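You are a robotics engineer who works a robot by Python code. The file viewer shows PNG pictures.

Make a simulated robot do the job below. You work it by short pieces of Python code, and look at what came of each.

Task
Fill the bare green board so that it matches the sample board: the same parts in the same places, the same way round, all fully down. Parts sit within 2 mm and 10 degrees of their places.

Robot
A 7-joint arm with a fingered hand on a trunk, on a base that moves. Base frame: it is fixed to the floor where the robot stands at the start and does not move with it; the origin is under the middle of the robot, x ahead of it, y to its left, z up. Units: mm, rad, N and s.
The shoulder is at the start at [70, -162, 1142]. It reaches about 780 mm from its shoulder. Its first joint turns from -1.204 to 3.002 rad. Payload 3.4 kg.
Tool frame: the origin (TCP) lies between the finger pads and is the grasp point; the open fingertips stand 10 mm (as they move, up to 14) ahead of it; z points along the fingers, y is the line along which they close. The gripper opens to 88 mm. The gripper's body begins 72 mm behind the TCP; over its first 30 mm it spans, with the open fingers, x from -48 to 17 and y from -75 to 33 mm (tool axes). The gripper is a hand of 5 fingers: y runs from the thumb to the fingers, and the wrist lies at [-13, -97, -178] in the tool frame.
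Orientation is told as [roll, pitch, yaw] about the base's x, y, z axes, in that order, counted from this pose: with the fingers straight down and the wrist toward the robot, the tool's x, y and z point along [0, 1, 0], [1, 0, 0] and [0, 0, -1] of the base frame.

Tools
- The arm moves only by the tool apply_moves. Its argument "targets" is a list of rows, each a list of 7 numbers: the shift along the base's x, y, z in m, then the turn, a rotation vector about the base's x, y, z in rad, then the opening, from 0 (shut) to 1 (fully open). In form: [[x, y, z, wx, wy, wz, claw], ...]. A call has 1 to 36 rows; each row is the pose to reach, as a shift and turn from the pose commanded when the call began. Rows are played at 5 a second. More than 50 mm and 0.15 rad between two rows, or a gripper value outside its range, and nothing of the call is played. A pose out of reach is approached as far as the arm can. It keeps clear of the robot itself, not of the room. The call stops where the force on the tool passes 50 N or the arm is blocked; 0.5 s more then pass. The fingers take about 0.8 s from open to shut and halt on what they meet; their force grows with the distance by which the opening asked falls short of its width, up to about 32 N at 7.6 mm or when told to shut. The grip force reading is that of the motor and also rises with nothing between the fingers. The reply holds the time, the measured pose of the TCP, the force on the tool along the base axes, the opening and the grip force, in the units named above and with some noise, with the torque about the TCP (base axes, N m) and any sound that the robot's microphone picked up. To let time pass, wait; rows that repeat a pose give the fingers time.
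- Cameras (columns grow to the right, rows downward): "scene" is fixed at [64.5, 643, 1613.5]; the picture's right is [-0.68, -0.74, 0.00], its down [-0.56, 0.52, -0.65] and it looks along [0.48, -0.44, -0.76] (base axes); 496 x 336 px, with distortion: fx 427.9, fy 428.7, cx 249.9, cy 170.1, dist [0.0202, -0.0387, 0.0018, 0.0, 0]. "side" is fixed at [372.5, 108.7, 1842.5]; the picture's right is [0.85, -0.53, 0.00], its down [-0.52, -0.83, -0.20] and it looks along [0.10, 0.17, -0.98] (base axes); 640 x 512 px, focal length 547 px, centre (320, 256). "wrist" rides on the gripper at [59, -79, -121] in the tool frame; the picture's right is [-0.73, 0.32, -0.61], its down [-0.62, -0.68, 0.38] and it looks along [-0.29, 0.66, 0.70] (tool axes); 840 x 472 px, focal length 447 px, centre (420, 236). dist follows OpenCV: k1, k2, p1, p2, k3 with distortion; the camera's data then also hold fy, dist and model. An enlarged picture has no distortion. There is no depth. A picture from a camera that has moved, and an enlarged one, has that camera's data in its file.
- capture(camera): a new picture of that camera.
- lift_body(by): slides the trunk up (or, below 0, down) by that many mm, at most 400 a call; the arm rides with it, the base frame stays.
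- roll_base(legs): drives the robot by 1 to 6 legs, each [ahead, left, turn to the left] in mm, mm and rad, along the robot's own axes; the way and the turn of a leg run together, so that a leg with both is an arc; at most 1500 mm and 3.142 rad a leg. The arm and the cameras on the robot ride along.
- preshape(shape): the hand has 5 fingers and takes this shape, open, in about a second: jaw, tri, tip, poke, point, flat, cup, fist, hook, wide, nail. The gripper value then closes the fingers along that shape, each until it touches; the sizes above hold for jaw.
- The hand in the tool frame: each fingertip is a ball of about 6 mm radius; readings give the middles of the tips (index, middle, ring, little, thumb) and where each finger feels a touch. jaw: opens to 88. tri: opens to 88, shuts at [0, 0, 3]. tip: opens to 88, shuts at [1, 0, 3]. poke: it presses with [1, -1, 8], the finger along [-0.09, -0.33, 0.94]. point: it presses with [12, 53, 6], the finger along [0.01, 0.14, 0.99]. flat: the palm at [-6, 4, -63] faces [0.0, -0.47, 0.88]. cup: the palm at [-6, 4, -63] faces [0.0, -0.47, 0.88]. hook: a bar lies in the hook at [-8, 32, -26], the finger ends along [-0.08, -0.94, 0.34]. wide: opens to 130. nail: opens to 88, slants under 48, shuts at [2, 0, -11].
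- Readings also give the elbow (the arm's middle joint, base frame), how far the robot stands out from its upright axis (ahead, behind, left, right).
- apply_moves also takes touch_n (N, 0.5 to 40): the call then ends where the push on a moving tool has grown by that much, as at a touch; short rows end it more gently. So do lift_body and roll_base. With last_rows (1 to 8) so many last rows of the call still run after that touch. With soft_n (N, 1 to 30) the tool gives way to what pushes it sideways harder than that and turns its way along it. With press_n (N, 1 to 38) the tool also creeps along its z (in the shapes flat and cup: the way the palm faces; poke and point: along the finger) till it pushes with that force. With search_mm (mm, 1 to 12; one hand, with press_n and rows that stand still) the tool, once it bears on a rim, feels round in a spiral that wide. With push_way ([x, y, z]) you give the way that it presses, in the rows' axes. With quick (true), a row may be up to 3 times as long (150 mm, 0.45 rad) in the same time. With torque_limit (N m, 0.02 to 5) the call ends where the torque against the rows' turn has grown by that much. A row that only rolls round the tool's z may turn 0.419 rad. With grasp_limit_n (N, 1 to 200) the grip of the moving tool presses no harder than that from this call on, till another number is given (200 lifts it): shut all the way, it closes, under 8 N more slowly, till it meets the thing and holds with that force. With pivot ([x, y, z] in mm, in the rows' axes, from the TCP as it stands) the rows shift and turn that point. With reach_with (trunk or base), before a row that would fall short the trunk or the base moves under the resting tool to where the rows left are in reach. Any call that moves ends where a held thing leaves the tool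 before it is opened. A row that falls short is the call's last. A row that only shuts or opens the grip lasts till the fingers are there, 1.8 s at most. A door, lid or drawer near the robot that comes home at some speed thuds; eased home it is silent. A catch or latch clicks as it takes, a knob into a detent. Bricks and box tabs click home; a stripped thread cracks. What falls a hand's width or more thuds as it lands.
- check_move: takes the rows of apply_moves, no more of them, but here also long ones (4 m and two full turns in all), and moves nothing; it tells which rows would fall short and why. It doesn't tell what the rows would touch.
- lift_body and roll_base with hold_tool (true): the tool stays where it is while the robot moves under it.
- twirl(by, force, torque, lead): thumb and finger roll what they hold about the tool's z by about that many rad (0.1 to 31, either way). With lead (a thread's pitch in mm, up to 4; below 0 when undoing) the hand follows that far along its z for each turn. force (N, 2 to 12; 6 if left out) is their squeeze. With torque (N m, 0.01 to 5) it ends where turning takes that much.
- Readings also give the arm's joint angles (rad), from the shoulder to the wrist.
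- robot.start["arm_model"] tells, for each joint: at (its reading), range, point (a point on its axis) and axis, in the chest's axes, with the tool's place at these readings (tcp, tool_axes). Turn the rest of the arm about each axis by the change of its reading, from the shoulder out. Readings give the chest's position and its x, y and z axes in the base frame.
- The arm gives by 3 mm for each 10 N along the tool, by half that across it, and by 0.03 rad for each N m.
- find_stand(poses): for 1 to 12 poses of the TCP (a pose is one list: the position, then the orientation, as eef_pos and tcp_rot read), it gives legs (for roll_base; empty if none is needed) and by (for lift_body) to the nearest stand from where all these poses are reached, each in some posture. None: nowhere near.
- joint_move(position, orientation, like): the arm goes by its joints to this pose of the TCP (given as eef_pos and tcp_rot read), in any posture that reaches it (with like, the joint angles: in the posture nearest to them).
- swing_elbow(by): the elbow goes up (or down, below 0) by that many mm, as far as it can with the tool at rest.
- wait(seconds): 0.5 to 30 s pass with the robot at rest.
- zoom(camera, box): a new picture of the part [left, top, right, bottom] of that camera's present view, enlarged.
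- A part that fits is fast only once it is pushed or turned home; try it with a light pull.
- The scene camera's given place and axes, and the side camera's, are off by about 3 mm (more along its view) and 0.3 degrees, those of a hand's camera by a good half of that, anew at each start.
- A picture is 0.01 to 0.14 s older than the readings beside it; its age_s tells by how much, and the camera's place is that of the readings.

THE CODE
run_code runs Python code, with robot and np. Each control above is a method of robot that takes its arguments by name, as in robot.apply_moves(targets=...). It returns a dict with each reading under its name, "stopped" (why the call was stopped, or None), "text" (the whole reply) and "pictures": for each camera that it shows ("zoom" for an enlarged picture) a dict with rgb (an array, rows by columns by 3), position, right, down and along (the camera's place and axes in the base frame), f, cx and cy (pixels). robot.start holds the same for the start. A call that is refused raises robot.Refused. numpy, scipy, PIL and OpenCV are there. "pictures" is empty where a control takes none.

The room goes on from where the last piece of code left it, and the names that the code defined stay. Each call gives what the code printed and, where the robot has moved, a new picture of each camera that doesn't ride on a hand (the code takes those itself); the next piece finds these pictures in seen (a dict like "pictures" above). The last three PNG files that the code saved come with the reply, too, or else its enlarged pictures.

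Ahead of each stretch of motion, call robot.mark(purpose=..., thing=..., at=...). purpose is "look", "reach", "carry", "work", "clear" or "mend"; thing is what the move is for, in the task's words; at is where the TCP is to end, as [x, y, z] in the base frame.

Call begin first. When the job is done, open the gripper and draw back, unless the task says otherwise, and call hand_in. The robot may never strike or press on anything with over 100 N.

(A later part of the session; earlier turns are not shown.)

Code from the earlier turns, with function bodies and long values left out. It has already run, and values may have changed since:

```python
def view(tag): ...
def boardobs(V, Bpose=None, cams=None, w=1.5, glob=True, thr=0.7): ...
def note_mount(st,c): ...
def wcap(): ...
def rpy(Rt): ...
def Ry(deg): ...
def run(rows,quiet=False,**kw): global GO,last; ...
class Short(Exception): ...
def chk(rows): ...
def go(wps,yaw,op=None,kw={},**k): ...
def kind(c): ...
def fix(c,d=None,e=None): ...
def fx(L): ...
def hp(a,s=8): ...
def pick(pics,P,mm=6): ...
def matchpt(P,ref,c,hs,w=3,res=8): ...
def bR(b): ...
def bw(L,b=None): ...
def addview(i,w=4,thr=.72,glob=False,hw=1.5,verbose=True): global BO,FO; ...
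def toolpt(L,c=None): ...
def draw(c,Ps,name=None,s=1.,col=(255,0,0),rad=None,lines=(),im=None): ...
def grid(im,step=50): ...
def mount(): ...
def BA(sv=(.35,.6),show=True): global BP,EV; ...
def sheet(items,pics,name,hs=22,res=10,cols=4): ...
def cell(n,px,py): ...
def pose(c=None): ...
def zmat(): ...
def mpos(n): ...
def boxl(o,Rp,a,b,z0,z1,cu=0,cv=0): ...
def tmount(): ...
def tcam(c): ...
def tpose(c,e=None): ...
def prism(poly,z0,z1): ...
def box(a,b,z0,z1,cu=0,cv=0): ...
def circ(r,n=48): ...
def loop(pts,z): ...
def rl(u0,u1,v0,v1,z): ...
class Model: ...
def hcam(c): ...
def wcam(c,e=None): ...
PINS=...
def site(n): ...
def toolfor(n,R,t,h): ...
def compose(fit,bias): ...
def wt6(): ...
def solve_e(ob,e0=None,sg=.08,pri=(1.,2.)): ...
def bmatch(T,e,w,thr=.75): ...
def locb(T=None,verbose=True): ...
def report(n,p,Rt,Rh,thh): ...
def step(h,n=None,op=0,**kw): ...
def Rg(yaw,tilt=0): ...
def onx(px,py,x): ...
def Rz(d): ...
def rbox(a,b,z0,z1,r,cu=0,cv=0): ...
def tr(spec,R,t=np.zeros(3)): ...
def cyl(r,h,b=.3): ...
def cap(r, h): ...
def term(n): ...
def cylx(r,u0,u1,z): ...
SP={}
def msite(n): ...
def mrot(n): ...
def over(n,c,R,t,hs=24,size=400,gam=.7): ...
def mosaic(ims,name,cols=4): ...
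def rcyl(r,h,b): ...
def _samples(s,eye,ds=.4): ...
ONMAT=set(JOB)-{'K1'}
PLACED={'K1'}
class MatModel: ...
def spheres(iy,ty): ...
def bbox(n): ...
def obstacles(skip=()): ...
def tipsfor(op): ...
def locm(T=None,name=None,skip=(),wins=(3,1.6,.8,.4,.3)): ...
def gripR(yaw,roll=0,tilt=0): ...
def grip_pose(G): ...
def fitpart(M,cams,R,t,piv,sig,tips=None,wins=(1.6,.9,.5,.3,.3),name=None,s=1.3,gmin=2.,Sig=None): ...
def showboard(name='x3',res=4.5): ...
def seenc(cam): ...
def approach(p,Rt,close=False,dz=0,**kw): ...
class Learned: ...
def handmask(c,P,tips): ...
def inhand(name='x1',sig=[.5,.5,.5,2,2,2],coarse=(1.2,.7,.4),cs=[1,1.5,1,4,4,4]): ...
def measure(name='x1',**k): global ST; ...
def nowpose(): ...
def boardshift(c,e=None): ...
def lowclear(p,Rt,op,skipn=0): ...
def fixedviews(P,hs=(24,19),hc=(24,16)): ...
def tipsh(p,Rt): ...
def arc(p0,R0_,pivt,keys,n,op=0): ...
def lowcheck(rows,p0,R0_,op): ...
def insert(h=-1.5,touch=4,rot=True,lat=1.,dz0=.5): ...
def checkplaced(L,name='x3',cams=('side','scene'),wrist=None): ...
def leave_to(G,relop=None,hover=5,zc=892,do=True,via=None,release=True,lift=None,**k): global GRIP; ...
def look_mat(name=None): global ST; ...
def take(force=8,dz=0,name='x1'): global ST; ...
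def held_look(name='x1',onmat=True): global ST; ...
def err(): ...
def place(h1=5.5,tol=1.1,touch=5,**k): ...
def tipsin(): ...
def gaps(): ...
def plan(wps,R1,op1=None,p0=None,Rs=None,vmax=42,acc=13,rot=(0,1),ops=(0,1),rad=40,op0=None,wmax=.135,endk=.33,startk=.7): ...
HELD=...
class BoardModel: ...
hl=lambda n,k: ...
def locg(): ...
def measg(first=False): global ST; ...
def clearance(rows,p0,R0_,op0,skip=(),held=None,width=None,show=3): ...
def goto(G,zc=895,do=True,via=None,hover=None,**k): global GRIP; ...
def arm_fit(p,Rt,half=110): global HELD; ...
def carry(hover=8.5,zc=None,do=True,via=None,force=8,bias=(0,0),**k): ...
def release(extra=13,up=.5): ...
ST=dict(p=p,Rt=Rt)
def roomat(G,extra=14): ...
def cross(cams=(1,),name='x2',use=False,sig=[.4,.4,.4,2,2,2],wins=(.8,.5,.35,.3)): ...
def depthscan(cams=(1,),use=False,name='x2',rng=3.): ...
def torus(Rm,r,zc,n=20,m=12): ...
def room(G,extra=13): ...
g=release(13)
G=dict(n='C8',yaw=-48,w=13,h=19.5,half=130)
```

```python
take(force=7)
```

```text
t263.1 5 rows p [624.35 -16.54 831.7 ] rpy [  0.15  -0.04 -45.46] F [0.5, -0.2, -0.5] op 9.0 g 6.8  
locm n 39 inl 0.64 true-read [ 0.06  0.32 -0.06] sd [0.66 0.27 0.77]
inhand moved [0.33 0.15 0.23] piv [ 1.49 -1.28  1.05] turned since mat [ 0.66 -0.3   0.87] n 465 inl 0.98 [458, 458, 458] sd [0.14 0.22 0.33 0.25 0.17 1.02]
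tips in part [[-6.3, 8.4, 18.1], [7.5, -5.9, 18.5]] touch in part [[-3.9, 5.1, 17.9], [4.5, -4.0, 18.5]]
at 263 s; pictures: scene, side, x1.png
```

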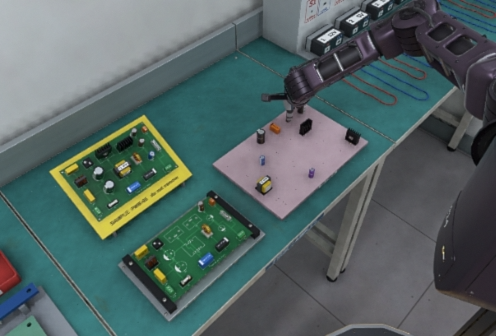

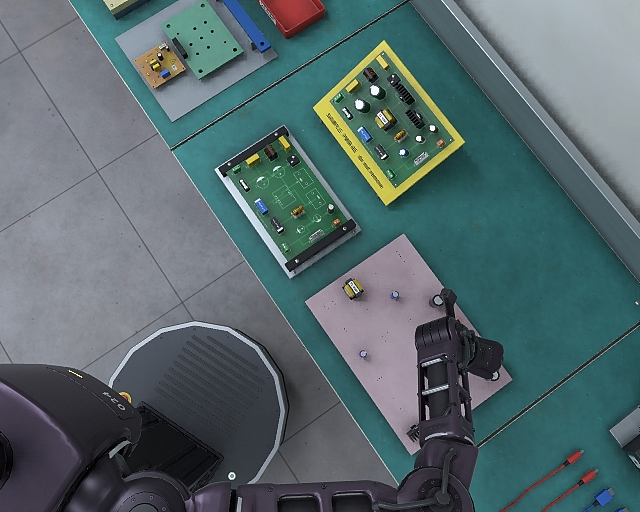

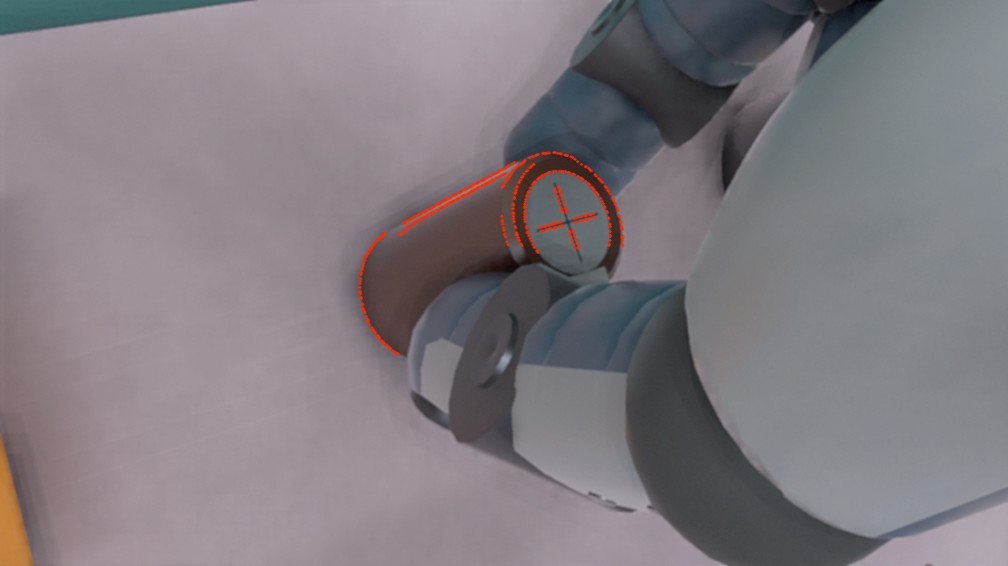

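```python
carry(force=7,bias=(.5,0)); depthscan((1,))
```

```text
clear [('C1@mat', (7.9, 1)), ('C7', (9.4, 21)), ('CN3', (14.1, 21))]
21 rows to [518.56 346.17 854.06] [ 0.29 -0.66 45.57]
t267.7 21 rows p [520.27 347.44 854.48] rpy [ 0.01 -0.63 45.89] F [0.7, -0.5, 0.2] op 7.8 g 2.8  
locb n 82 in 82 med 0.024 true-read [-0.08 -0.17 -0.06] sd [0.08 0.07 0.04]
inhand moved [ 0.4  -0.11  0.37] piv [ 1.89 -1.39  1.42] turned since mat [ 1.8 -0.1 -0.3] n 491 inl 0.89 [439, 431, 438] sd [0.14 0.22 0.33 0.27 0.19 1.2 ]
C8 base off(u,v,h) [-0.44  1.07  8.48] rot [-0.81 -0.79  1.44] pin tips mean [-0.39  1.01  4.48] max xy 1.14
tips in part [[-6.9, 9.2, 16.9], [8.5, -6.6, 18.4]]
1 [4.8 4.9 4.9 5.1 5.4 5.7 6.  6.3 6.4 6.5 6.6 6.7 6.7 6.8 6.8 6.8 6.6 6.4 6.3 6.2 6.  5.8 5.5 5.2 5.  4.7 4.5 4.3 4.1 3.9 3.8]
shift -0.4 C8 base off(u,v,h) [-0.48  1.31  8.16] rot [-0.81 -0.79  1.44] pin tips mean [-0.43  1.25  4.16] max xy 1.38
at 268 s; pictures: scene, side, x1.png, x2.png
```

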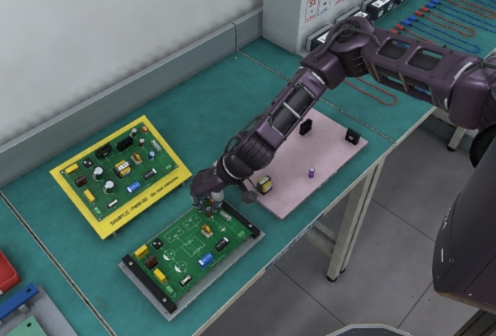

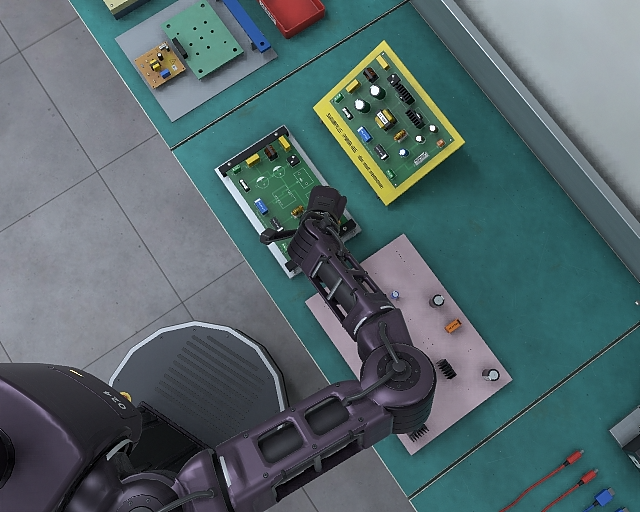

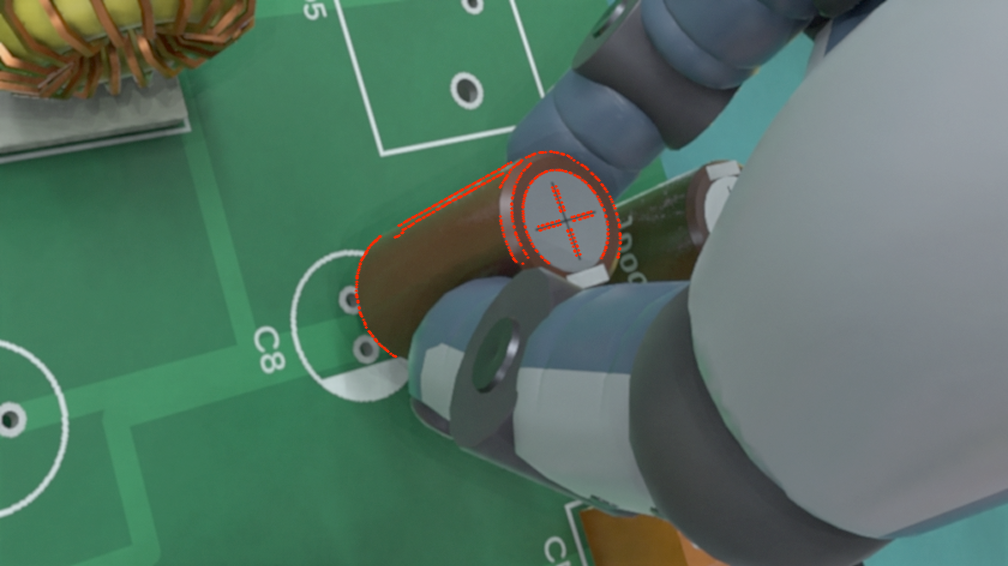

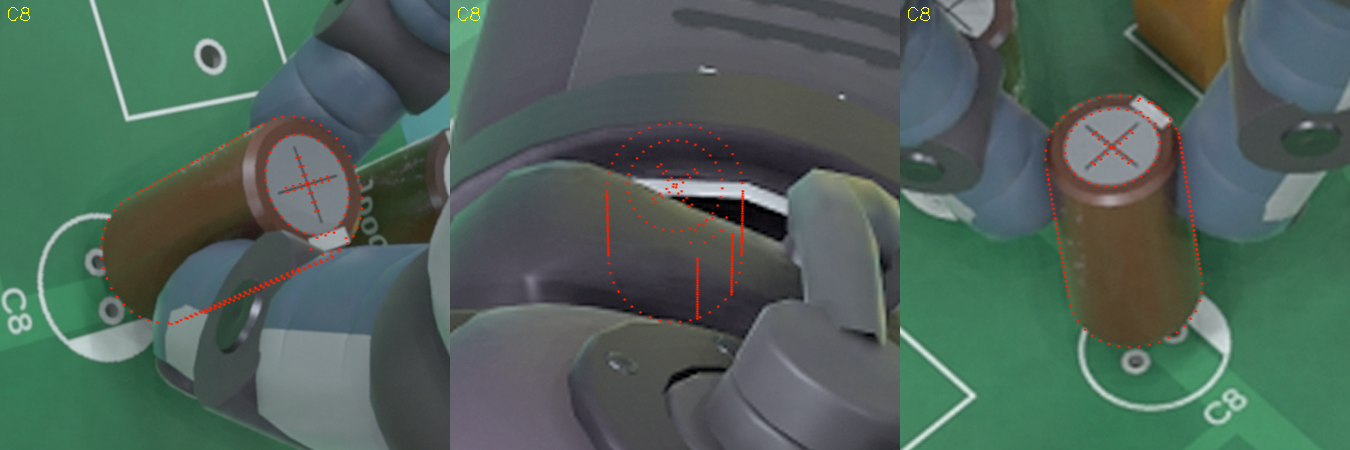

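```python
place(touch=3.5); depthscan((1,))
```

```text
t268.5 2 rows p [518.53 344.5  851.66] rpy [ 0.15 -1.98 44.55] F [-0.1, -0.3, -0.3] op 7.8 g 3.2  
locb n 80 in 79 med 0.025 true-read [ 0.18  1.48 -0.42] sd [0.08 0.06 0.04]
inhand moved [0.   0.04 0.08] piv [ 1.89 -1.35  1.5 ] turned since mat [ 1.95  0.02 -0.93] n 486 inl 0.88 [429, 427, 428] sd [0.14 0.21 0.32 0.28 0.19 1.15]
C8 base off(u,v,h) [ 0.33 -0.2   5.21] rot [-0.15  0.19  0.82] pin tips mean [ 0.31 -0.21  1.21] max xy 0.40
t270.0 5 rows p [519.61 345.34 845.4 ] rpy [-0.3  -1.89 43.56] F [-1.1, 0.1, 2.2] op 7.5 g 5.2  
locb n 77 in 76 med 0.025 true-read [-0.63  1.05  0.09] sd [0.08 0.07 0.04]
inhand moved [-0.13  0.24 -0.35] piv [ 1.76 -1.11  1.15] turned since mat [ 2.04  0.41 -1.27] n 491 inl 0.87 [427, 422, 427] sd [0.13 0.21 0.31 0.27 0.21 1.14]
C8 base off(u,v,h) [-0.13  0.36 -0.2 ] rot [-0.18  0.12  0.15] pin tips mean [-0.14  0.35 -4.2 ] max xy 0.38
1 [4.7 4.9 5.  5.1 5.2 5.5 5.8 6.1 6.4 6.6 6.7 6.8 6.9 6.9 6.8 6.9 6.9 6.9 6.8 6.7 6.6 6.5 6.4 6.2 6.  5.8 5.7 5.4 5.3 5.  4.8]
shift 0.4 C8 base off(u,v,h) [-0.1   0.12  0.11] rot [-0.18  0.12  0.15] pin tips mean [-0.11  0.11 -3.89] max xy 0.16
at 270 s; pictures: scene, side, x1.png, x2.png
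```

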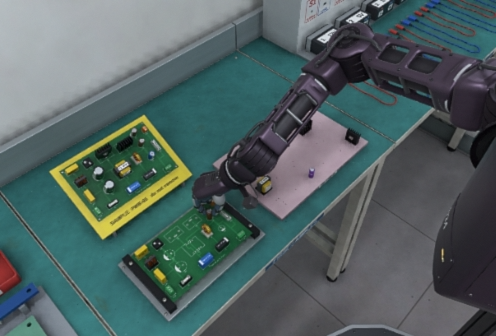

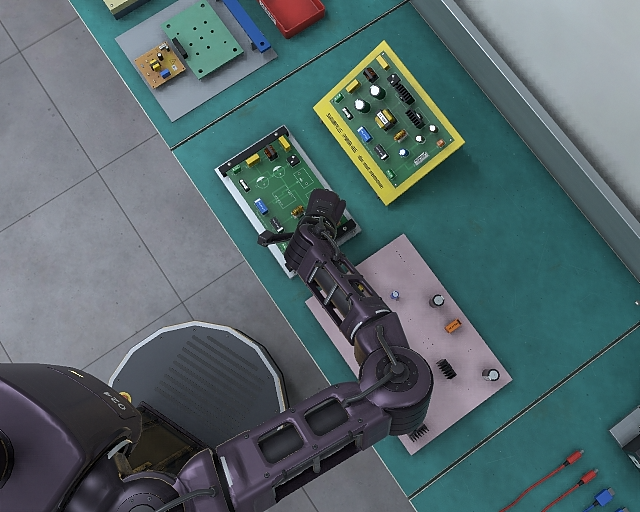

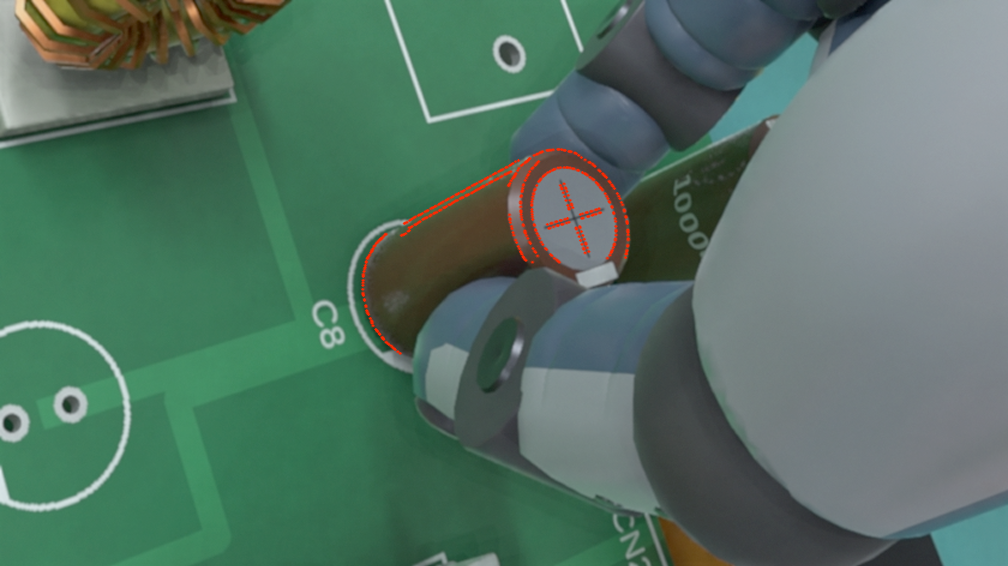

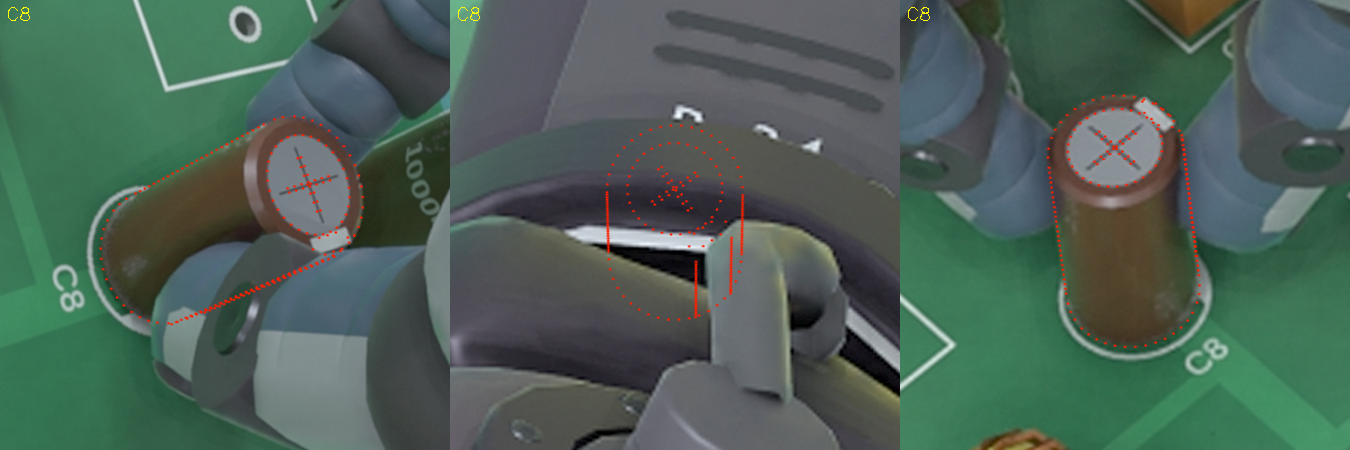

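```python
g=release(13); assert g>1.5
for y in (25,30,35,40): room(dict(n='C9',yaw=y,w=13,h=20.5))
G=dict(n='C9',yaw=32,w=13,h=20.5,half=130)
goto(G)
```

```text
released: op 26.1 gaps index 8.5 thumb 5.6 touch None F [-0.7, -0.4, -0.9]
C9 yaw 25 -> 115  [('C2@mat', (25.0, 1))]  [('CN3', (4.4, 1)), ('L2', (5.2, 1))]  [0.73 0.6  0.68 0.64]
C9 yaw 30 -> 120  [('C2@mat', (26.1, 1))]  [('CN3', (4.9, 1)), ('L2', (7.0, 1))]  [0.76 0.62 0.61 0.6 ]
C9 yaw 35 -> 125  [('C2@mat', (27.7, 1))]  [('CN3', (5.5, 1)), ('L2', (8.7, 1))]  [0.78 0.65 0.56 0.53]
C9 yaw 40 -> 130  [('C2@mat', (29.7, 1))]  [('CN3', (6.2, 1)), ('K2', (9.9, 1))]  [0.81 0.68 0.49 0.48]
clear [('CN3', (5.6, 1)), ('C7', (6.7, 1)), ('railR', (21.1, 1))]
at grip clear [('C2@mat', (26.7, 1)), ('T1@mat', (45.3, 1)), ('purple', (79.7, 1))]
t274.5 14 rows p [560.57 144.38 845.15] rpy [ 0.37 -0.02 34.68] F [-0.1, 0.0, 0.1] op 26.1 g 0.1  
locm n 664 inl 0.79 true-read [-0.29  1.58  0.07] sd [0.13 0.21 0.12]
to go (tool) [-1.52  0.41 10.98] [-0.36 -0.26  0.05]
model vs map [ 0.02 -0.03 -0.05] n 367 inl 0.84
at 274 s; pictures: scene, side, x2.png
```

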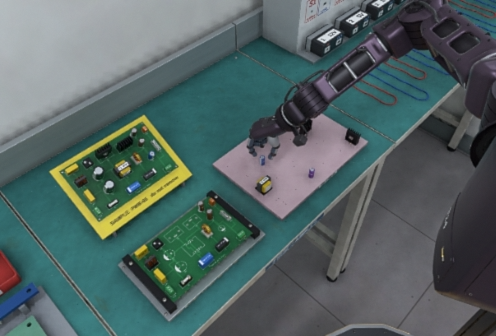

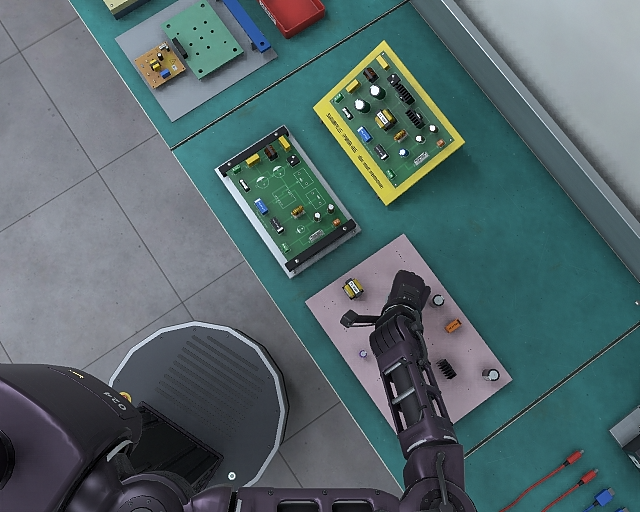

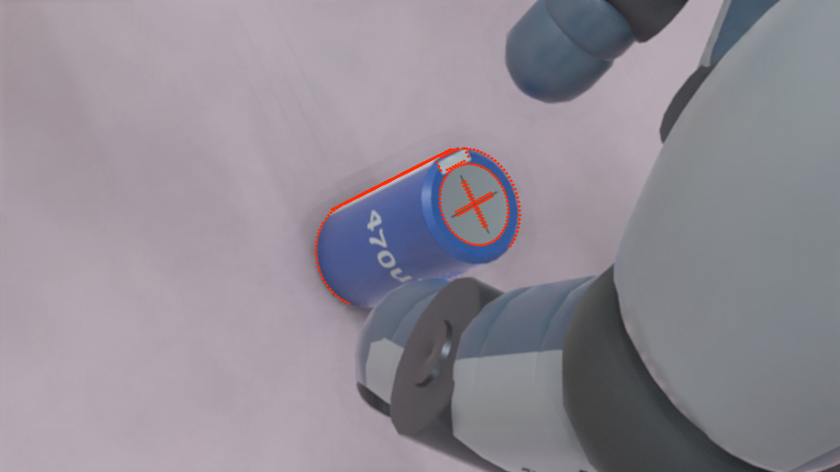

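```python
take(force=7,dz=-.3)
```

```text
t276.9 5 rows p [562.25 144.39 834.88] rpy [-0.14 -0.17 34.64] F [-0.2, -0.7, -0.3] op 5.6 g 7.0  
locm n 436 inl 0.75 true-read [-0.03 -0.02 -0.23] sd [0.11 0.22 0.19]
inhand moved [ 0.38  1.37 -0.61] piv [1.63 0.09 2.22] turned since mat [ 2.92 -0.35  0.31] n 502 inl 0.97 [150, 126, 486] sd [0.13 0.21 0.32 0.26 0.17 0.66]
tips in part [[-9.9, -4.4, 20.2], [7.3, 6.4, 18.3]] touch in part [[-5.5, -2.3, 19.0], [4.9, 3.6, 19.2]]
at 277 s; pictures: scene, side, x1.png
```

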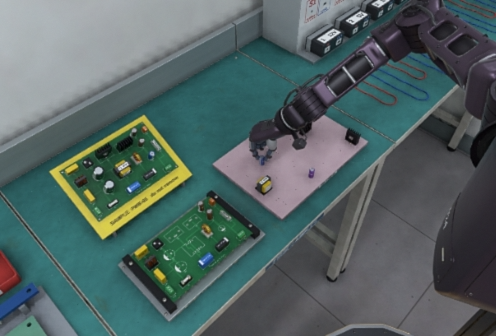

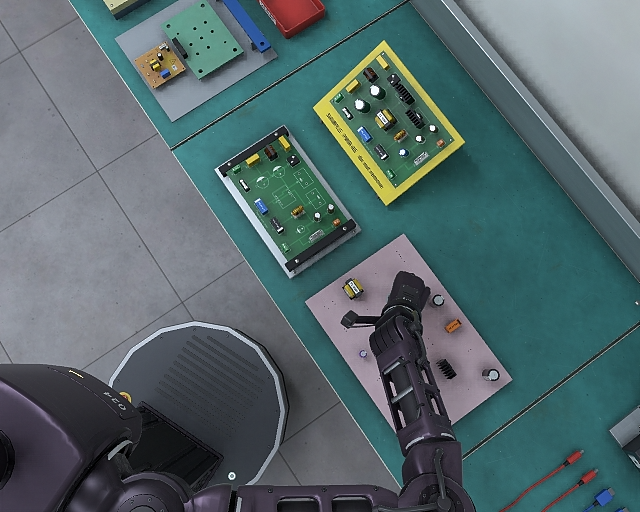

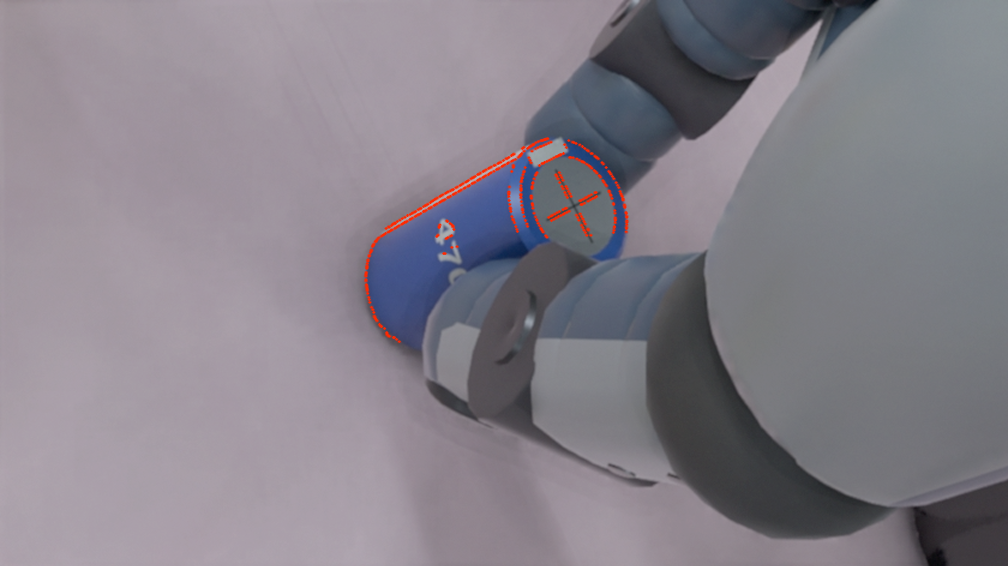

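```python
carry(force=5,bias=(.5,0)); depthscan((1,))
```

```text
clear [('L2', (9.3, 20)), ('CN3', (14.7, 20)), ('C8', (18.3, 20))]
20 rows to [480.16 345.23 856.2 ] [  0.34  -2.92 125.  ]
t281.4 20 rows p [479.99 344.86 855.6 ] rpy [ -0.08  -2.87 125.  ] F [-0.6, 0.2, -0.7] op 5.0 g 2.8  
locb n 18 in 18 med 0.014 true-read [-0.63  0.34 -0.06] sd [0.19 0.22 0.14]
inhand moved [0.64 0.39 0.15] piv [2.27 0.48 2.37] turned since mat [ 5.56 -1.01  2.76] n 534 inl 0.85 [455, 432, 456] sd [0.13 0.21 0.31 0.3  0.22 0.82]
C9 base off(u,v,h) [ 1.11 -0.73  7.73] rot [ 2.31 -1.67 -2.44] pin tips mean [ 1.23 -0.57  3.73] max xy 1.45
tips in part [[-10.2, -5.3, 19.6], [6.9, 7.4, 18.0]]
1 [3.6 4.  4.4 4.5 4.5 4.6 4.7 4.6 4.6 4.4 4.6 4.8 4.9 5.  5.2 5.2 5.2 5.  4.9 4.7 4.5 4.2 3.8 3.6 3.5 3.4 3.5 3.4 3.5 3.4 3.4]
shift 0.0 C9 base off(u,v,h) [ 1.11 -0.73  7.73] rot [ 2.31 -1.67 -2.44] pin tips mean [ 1.23 -0.57  3.73] max xy 1.45
at 281 s; pictures: scene, side, x1.png, x2.png
```

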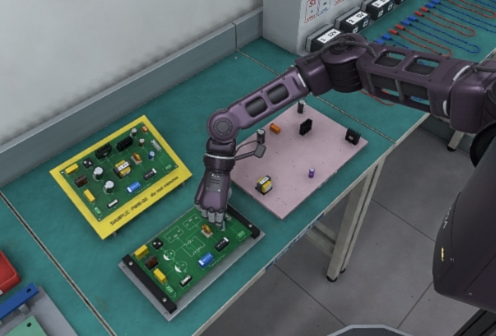

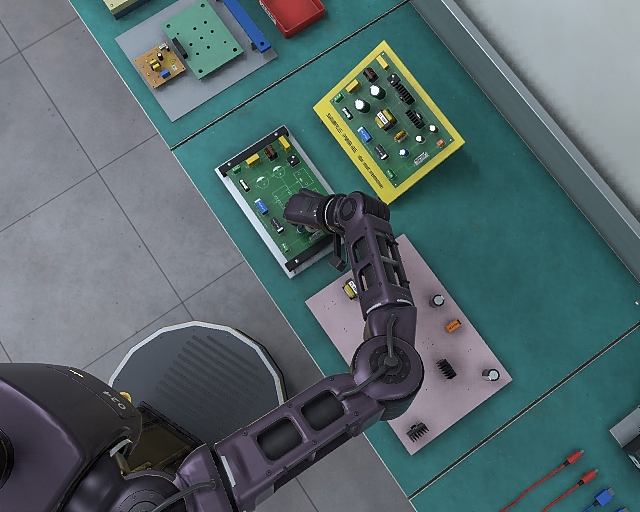

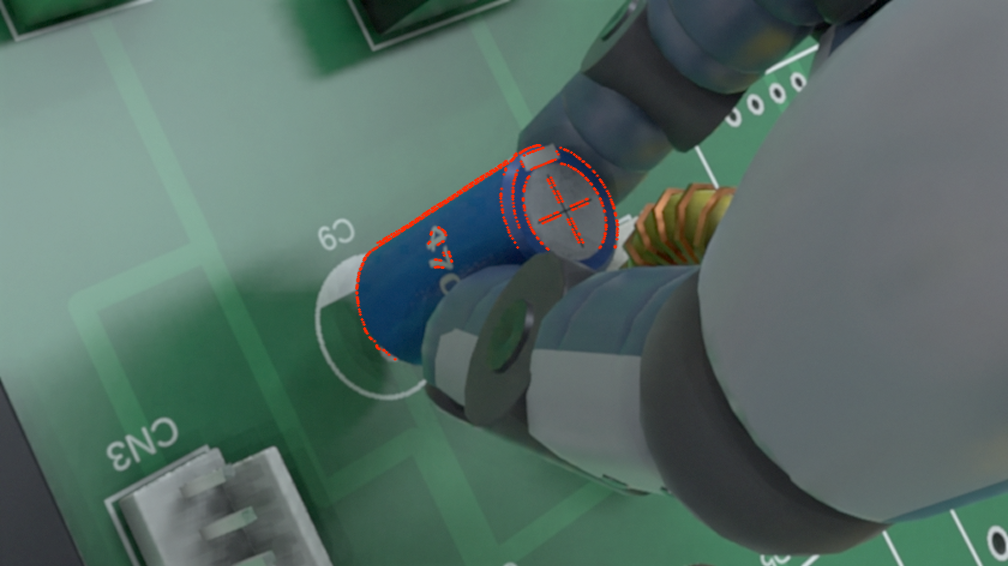

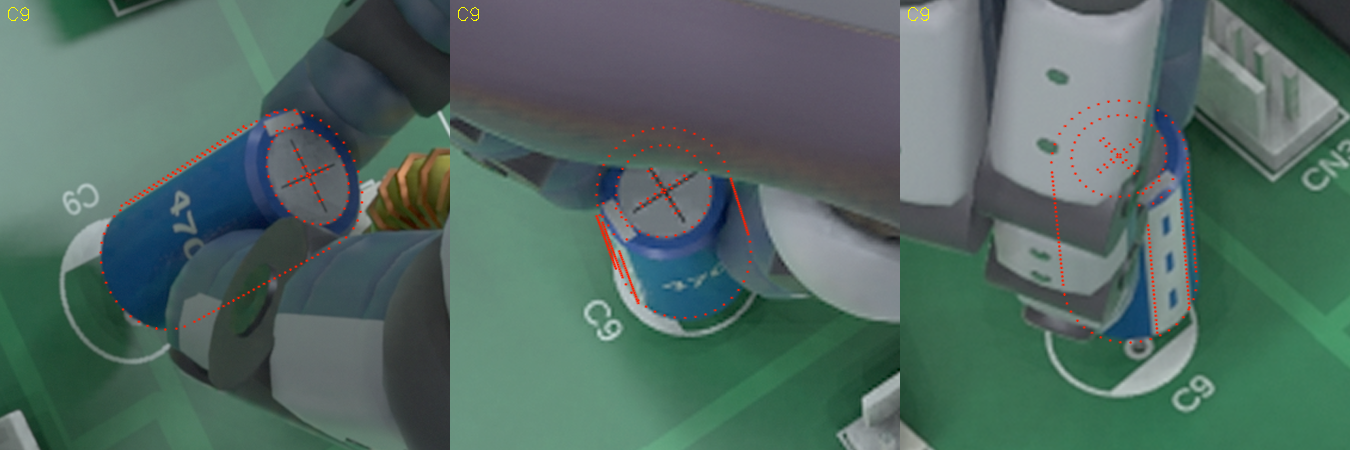

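```python
place(touch=3); depthscan((0,1))
```

```text
t282.1 2 rows p [482.43 345.1  854.2 ] rpy [  0.86  -5.63 127.47] F [0.0, -0.2, 0.2] op 5.0 g 2.4  
locb n 19 in 19 med 0.022 true-read [-1.3   0.84 -0.93] sd [0.19 0.21 0.13]
inhand moved [-0.01  0.02  0.04] piv [2.26 0.5  2.41] turned since mat [ 5.65 -0.88  2.07] n 532 inl 0.84 [447, 449, 447] sd [0.13 0.21 0.3  0.31 0.26 1.02]
C9 base off(u,v,h) [-0.12  0.15  5.46] rot [-0.1  -0.11  0.61] pin tips mean [-0.11  0.15  1.46] max xy 0.20
t283.4 5 rows p [483.24 345.13 846.83] rpy [  0.76  -5.65 126.9 ] F [0.0, 0.8, 0.7] op 5.3 g 3.4  
locb n 17 in 17 med 0.029 true-read [-1.64  0.56  0.31] sd [0.19 0.21 0.14]
inhand moved [ 0.05  0.29 -0.24] piv [2.31 0.8  2.17] turned since mat [ 5.39 -0.58  2.76] n 546 inl 0.85 [461, 462, 462] sd [0.13 0.21 0.3  0.32 0.25 0.78]
C9 base off(u,v,h) [-0.11  0.27 -0.4 ] rot [-0.51  0.01 -0.57] pin tips mean [-0.11  0.23 -4.4 ] max xy 0.27
0 [3.  3.1 3.2 3.4 3.5 3.6 3.7 3.7 3.6 3.7 3.8 4.  4.  4.  4.1 4.4 4.6 4.7 4.9 5.1 5.2 5.1 5.2 5.3 5.2 5.  4.9 4.8 4.7 4.6 4.6]
1 [3.5 3.3 3.4 3.9 4.2 4.4 4.5 4.7 4.9 4.9 4.7 4.8 5.  5.2 5.2 5.2 5.2 5.2 5.  4.8 4.7 4.4 4.2 4.  3.6 3.5 3.6 3.5 3.6 3.6 3.5]
shift 0.8 C9 base off(u,v,h) [0.41 0.31 0.2 ] rot [-0.51  0.01 -0.57] pin tips mean [ 0.41  0.27 -3.8 ] max xy 0.51
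at 283 s; pictures: scene, side, x1.png, x2.png
```

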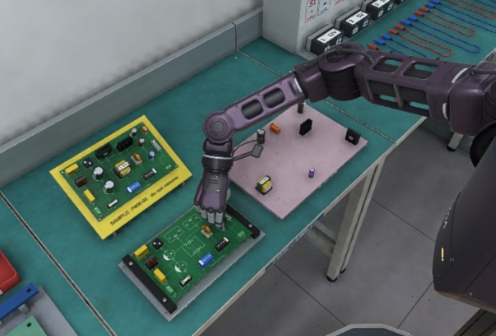

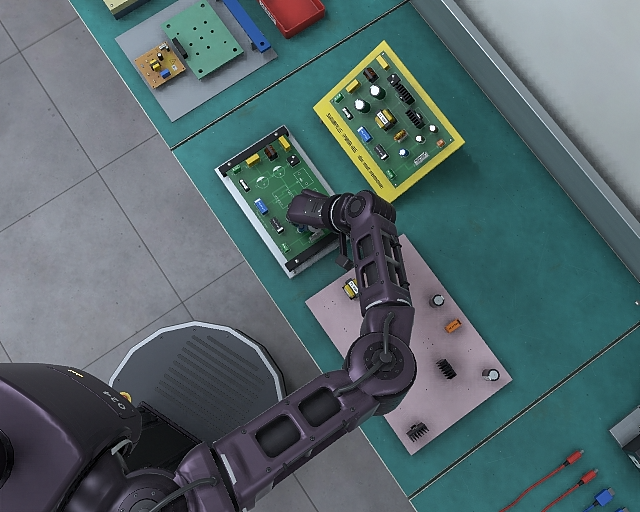

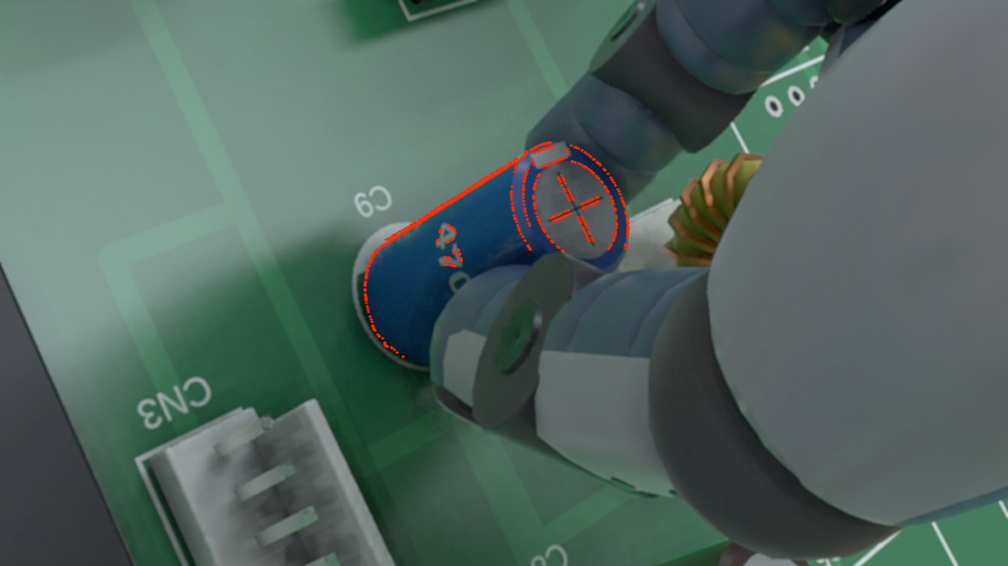

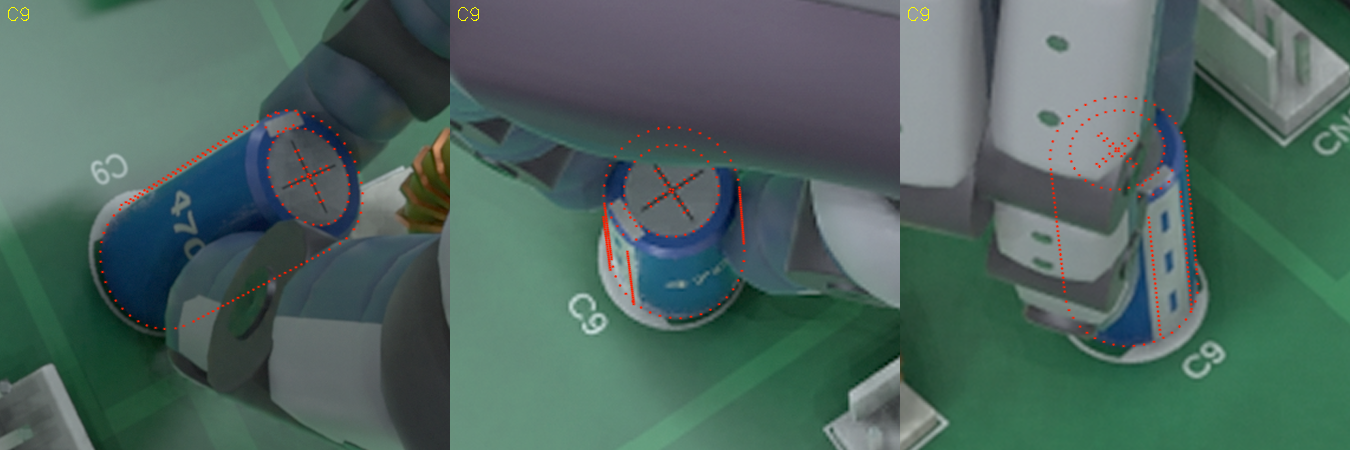

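```python
cl=clearance([[0,0,0,0,0,0,26/88],[0,0,.03,0,0,0,26/88]],ST['p'],ST['Rt'],26/88,skip=['C9']); assert cl>.5
g=release(13); assert g>1.5
P0,M0=set(PLACED),set(ONMAT)
def sim(n): PLACED.add(n); ONMAT.discard(n)
for G_ in (dict(n='T1',yaw=0,w=29,h=21),dict(n='T1',yaw=90,w=35.4,h=25)): room(G_)
sim('T1')
for G_ in (dict(n='Q1',yaw=0,w=34,h=28,at=(0,4)),dict(n='Q1',yaw=-90,w=14,h=28,at=(0,4))): room(G_)
sim('Q1')
for G_ in (dict(n='D5',yaw=0,w=14,h=28,at=(0,-4)),dict(n='D5',yaw=90,w=34,h=28,at=(0,-4))): room(G_)
sim('D5')
for y in (60,70,80,90,100): room(dict(n='C1',yaw=y,w=22,h=30))
sim('C1')
for y in (-45,-30,-20,0,20,40): room(dict(n='C2',yaw=y,w=22,h=30))
PLACED.clear(); PLACED.update(P0); ONMAT.clear(); ONMAT.update(M0)
for n in ('T1','Q1','D5'): print(n,[(V.min(0).round(1).tolist(),V.max(0).round(1).tolist()) for V in SP[n][0]+SP[n][2]],PINS[n])
```

```text
clear [('CN3', (3.4, 1)), ('L2', (5.7, 1)), ('C8', (14.5, 1))]
released: op 26.6 gaps index 6.0 thumb 7.0 touch None F [-0.6, 0.0, -0.1]
T1 yaw 0 -> 0  [('purple', (81.6, 1))]  [('K1', (8.9, 1)), ('L2', (21.5, 1))]  [0.26 0.21 0.27 0.25]
T1 yaw 90 -> 90  [('railR', (58.1, 1))]  [('L2', (-2.5, 1)), ('C9', (25.9, 1))]  [0.84 0.74 0.81 0.77]
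Q1 yaw 0 -> 90  [('D5@mat', (71.5, 1))]  [('BR1', (13.5, 1)), ('CX2', (28.1, 1))]  [0.43 0.32 0.73 0.73]
Q1 yaw -90 -> 0  [('D5@mat', (94.1, 1))]  [('T1', (11.0, 1)), ('BR1', (31.2, 1))]  [-0.01 -0.17  0.36  0.32]
D5 yaw 0 -> 0  [('C1@mat', (32.7, 1))]  [('L2', (2.2, 1)), ('T1', (14.4, 1))]  [0.73 0.6  0.31 0.29]
D5 yaw 90 -> 90  [('C1@mat', (43.7, 1))]  [('Q1', (-6.0, 1)), ('C7', (2.4, 1))]  [0.38 0.36 0.79 0.74]
C1 yaw 60 -> -30  [('orange relay', (73.3, 1))]  [('Q1', (1.6, 1)), ('BR1', (16.9, 1))]  [0.46 0.46 0.14 0.15]
C1 yaw 70 -> -20  [('orange relay', (71.3, 1))]  [('Q1', (5.6, 1)), ('BR1', (16.0, 1))]  [0.27 0.31 0.21 0.2 ]
C1 yaw 80 -> -10  [('orange relay', (70.1, 1))]  [('Q1', (10.0, 1)), ('BR1', (15.7, 1))]  [-1.    0.14  0.27  0.24]
C1 yaw 90 -> 0  [('orange relay', (69.7, 1))]  [('Q1', (14.6, 1)), ('BR1', (15.7, 1))]  [-1.   -1.    0.32  0.3 ]
C1 yaw 100 -> 10  [('orange relay', (70.1, 1))]  [('BR1', (15.7, 1)), ('L1', (18.2, 1))]  [-1.   -1.    0.37  0.36]
C2 yaw -45 -> 45  [('orange relay', (27.5, 1))]  [('C1', (9.4, 1)), ('K1', (12.6, 1))]  [0.25 0.18 0.58 0.54]
C2 yaw -30 -> 60  [('orange relay', (32.4, 1))]  [('T1', (10.3, 1)), ('K1', (13.3, 1))]  [0.34 0.27 0.7  0.67]
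C2 yaw -20 -> 70  [('orange relay', (36.2, 1))]  [('T1', (6.1, 1)), ('CX1', (14.1, 1))]  [0.42 0.33 0.74 0.73]
C2 yaw 0 -> 90  [('orange relay', (42.9, 1))]  [('T1', (-0.4, 1)), ('CX1', (12.8, 1))]  [0.63 0.53 0.73 0.76]
C2 yaw 20 -> 110  [('orange relay', (35.4, 1))]  [('T1', (0.4, 1)), ('CX1', (14.1, 1))]  [0.84 0.76 0.64 0.67]
C2 yaw 40 -> 130  [('orange relay', (28.5, 1))]  [('T1', (4.5, 1)), ('C1', (10.3, 1))]  [0.98 0.85 0.39 0.39]
T1 [([-17.7, -5.8, 3.0], [17.7, 5.8, 31.0]), ([-14.8, -15.0, 0.0], [14.8, 15.0, 2.5]), ([-12.0, -13.8, 4.0], [12.0, 13.8, 27.0]), ([-9.0, -14.5, 7.0], [9.0, 14.5, 23.0])] [(-7.5, 12.5), (-2.5, 12.5), (2.5, 12.5), (7.5, 12.5), (-10, -12.5), (-5, -12.5), (0, -12.5), (5, -12.5), (10, -12.5)]
Q1 [([-17.0, -3.0, 0.0], [17.0, 0.0, 33.6]), ([-17.0, 0.0, 0.0], [-15.6, 11.0, 33.6]), ([-11.6, 0.0, 0.0], [-10.2, 11.0, 33.6]), ([-6.1, 0.0, 0.0], [-4.7, 11.0, 33.6]), ([-0.7, 0.0, 0.0], [0.7, 11.0, 33.6]), ([4.7, 0.0, 0.0], [6.1, 11.0, 33.6]), ([10.2, 0.0, 0.0], [11.6, 11.0, 33.6]), ([15.6, 0.0, 0.0], [17.0, 11.0, 33.6]), ([-5.0, -7.6, 4.0], [5.0, -3.0, 14.0]), ([-5.0, -6.0, 14.0], [5.0, -3.0, 21.0])] [(-12.5, -1.5), (12.5, -1.5), (-2.5, -6), (0, -6), (2.5, -6)]
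D5 [([-17.0, -0.0, 0.0], [17.0, 3.0, 33.6]), ([15.6, -11.0, 0.0], [17.0, -0.0, 33.6]), ([10.2, -11.0, 0.0], [11.6, -0.0, 33.6]), ([4.7, -11.0, 0.0], [6.1, -0.0, 33.6]), ([-0.7, -11.0, 0.0], [0.7, 0.0, 33.6]), ([-6.1, -11.0, 0.0], [-4.7, 0.0, 33.6]), ([-11.6, -11.0, 0.0], [-10.2, 0.0, 33.6]), ([-17.0, -11.0, 0.0], [-15.6, 0.0, 33.6]), ([-5.0, 3.0, 4.0], [5.0, 7.6, 14.0]), ([-5.0, 3.0, 14.0], [5.0, 6.0, 21.0])] [(-12.5, 1.5), (12.5, 1.5), (-2.5, 6), (0, 6), (2.5, 6)]
at 285 s; pictures: scene, side
```

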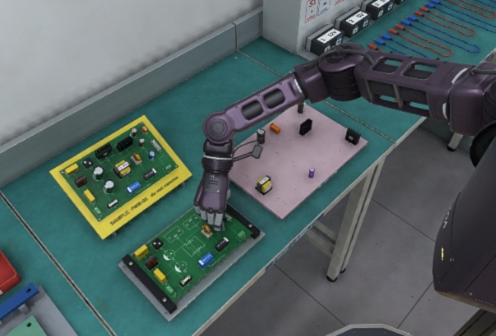

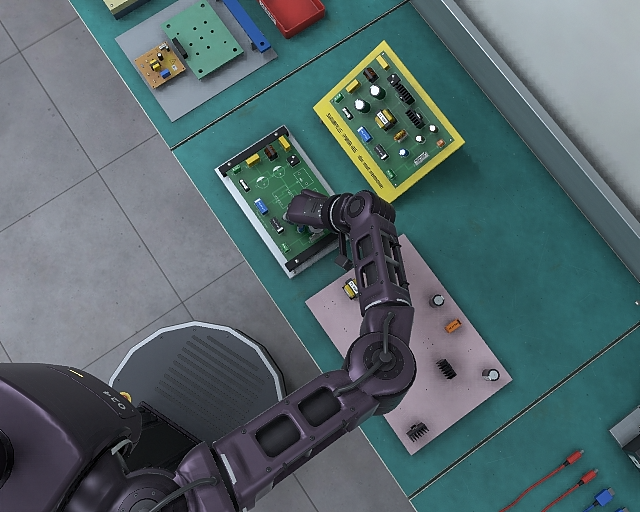

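```python
G=dict(n='T1',yaw=0,w=29,h=20,half=170)
goto(G,hover=14)
```

```text
clear [('CN3', (4.2, 1)), ('L2', (5.7, 1)), ('C8', (14.5, 1))]
at grip clear [('purple', (81.2, 1)), ('railR', (90.0, 1)), ('C2@mat', (98.3, 1))]
t290.2 25 rows p [504.17 193.53 847.7 ] rpy [-0.05  0.11  3.02] F [0.5, 0.1, 0.0] op 41.0 g 0.0  
locm n 383 inl 0.63 true-read [-0.84  1.48 -0.75] sd [0.14 0.27 0.23]
to go (tool) [ 0.65 -0.36 13.23] [-0.01 -0.11 -0.23]
model vs map [ 0.07 -0.31 -0.11] n 599 inl 0.53
at 290 s; pictures: scene, side, x2.png
```

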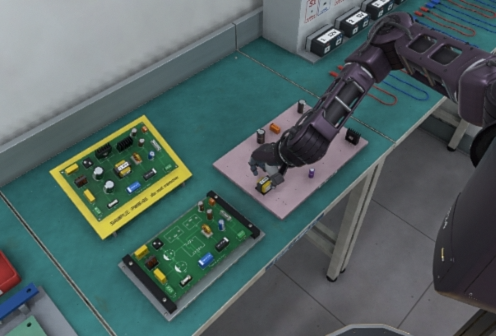

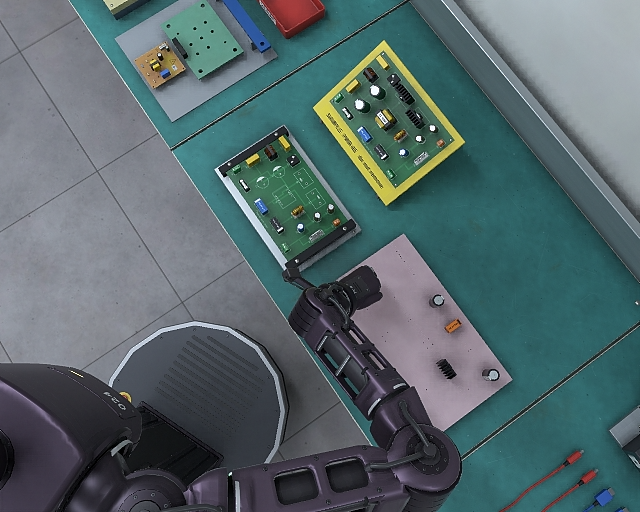

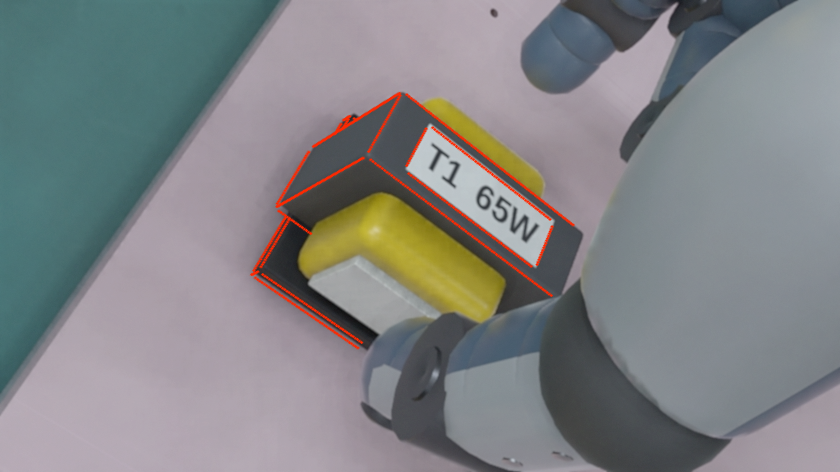

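```python
take(force=10,dz=-1)
```

```text
t292.7 5 rows p [503.47 194.39 833.09] rpy [-0.02  0.17  2.53] F [-0.7, 0.1, -0.2] op 26.7 g 10.0  
locm n 114 inl 0.83 true-read [ 0.04  0.03 -0.07] sd [0.22 0.33 0.39]
inhand moved [ 0.09  0.38 -0.14] piv [ 1.63 -1.16  1.55] turned since mat [ 0.21 -0.07 -0.65] n 577 inl 0.89 [512, 511, 512] sd [0.09 0.15 0.24 0.19 0.17 0.19]
tips in part [[0.4, 17.5, 18.4], [1.4, -16.9, 19.0]] touch in part [[0.7, 14.2, 18.6], [0.8, -12.4, 19.1]]
at 293 s; pictures: scene, side, x1.png
```

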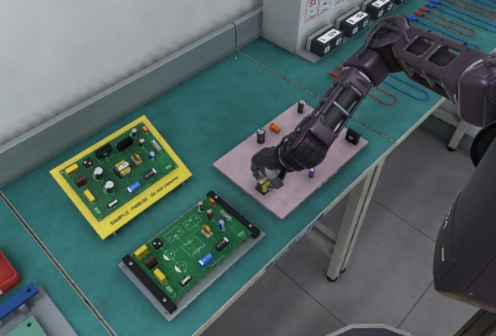

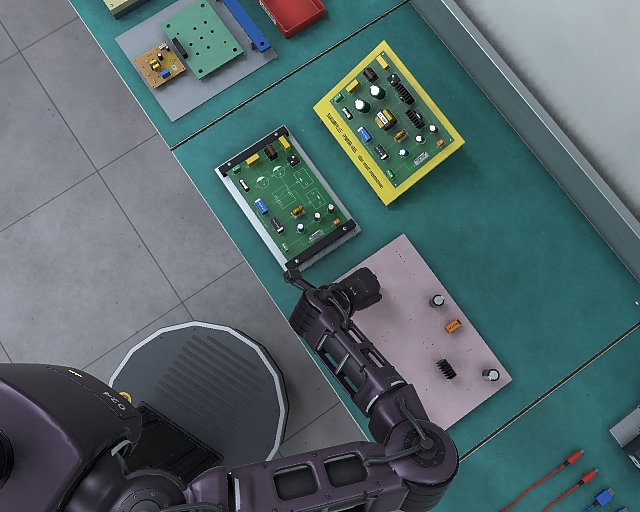

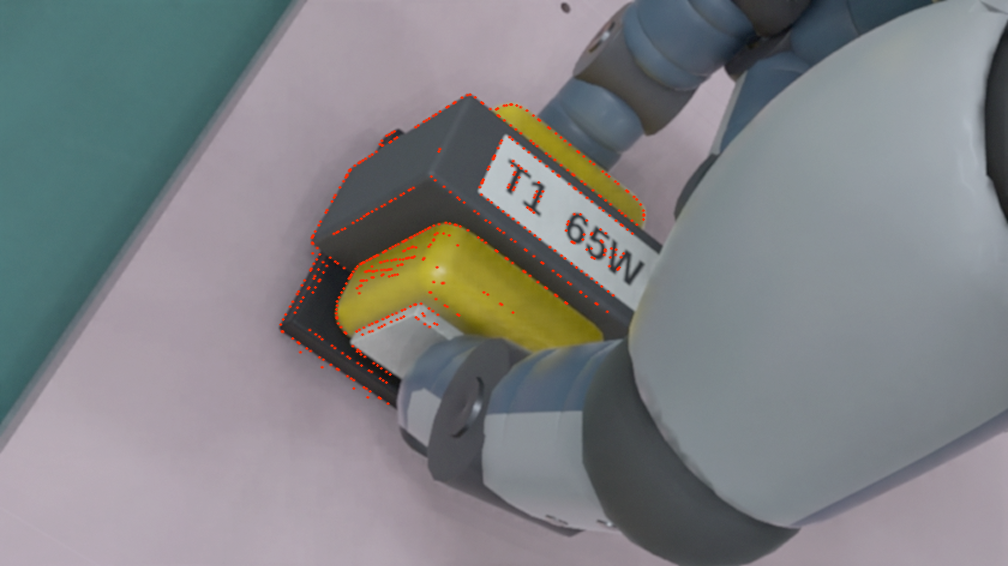

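```python
HELD['w']=27
carry(force=10,bias=(.8,0)); cross(); depthscan((1,))
```

```text
clear [('L2', (16.3, 11)), ('K1', (19.5, 14)), ('C9', (20.4, 7))]
14 rows to [486.37 414.97 855.04] [ 0.07 -0.21  2.05]
t296.2 14 rows p [486.14 414.33 855.62] rpy [ 0.18 -0.15  2.03] F [-0.5, -0.8, -0.7] op 25.2 g 10.1  
locb n 44 in 44 med 0.024 true-read [-0.75  1.09 -1.14] sd [0.14 0.13 0.04]
inhand moved [0.35 0.2  0.1 ] piv [ 1.98 -0.96  1.65] turned since mat [-0.01 -0.44 -0.15] n 577 inl 0.83 [480, 479, 481] sd [0.09 0.15 0.24 0.22 0.19 0.21]
T1 base off(u,v,h) [ 0.03 -0.72  7.85] rot [ 0.09 -0.23 -0.58] pin tips mean [ 0.03 -0.71  3.84] max xy 0.82
tips in part [[0.6, 17.3, 18.4], [0.9, -17.6, 19.2]]
cross inl 0.54 T1 base off(u,v,h) [ 0.17 -0.34  8.2 ] rot [ 1.   -0.77 -0.88] pin tips mean [ 0.21 -0.27  4.17] max xy 0.57
piv [ 2.03 -0.9   1.3 ]
1 [3.8 3.8 3.8 3.8 3.9 3.9 3.9 3.9 4.  4.  4.  4.  4.  4.  4.  4.  4.  4.  4.  4.  4.  4.  4.  4.  4.  4.  4.  4.  4.  4.  4. ]
shift 2.4 T1 base off(u,v,h) [-0.81 -1.91  9.76] rot [ 0.09 -0.23 -0.58] pin tips mean [-0.81 -1.9   5.75] max xy 2.20
at 296 s; pictures: scene, side, x1.png, x2.png
```

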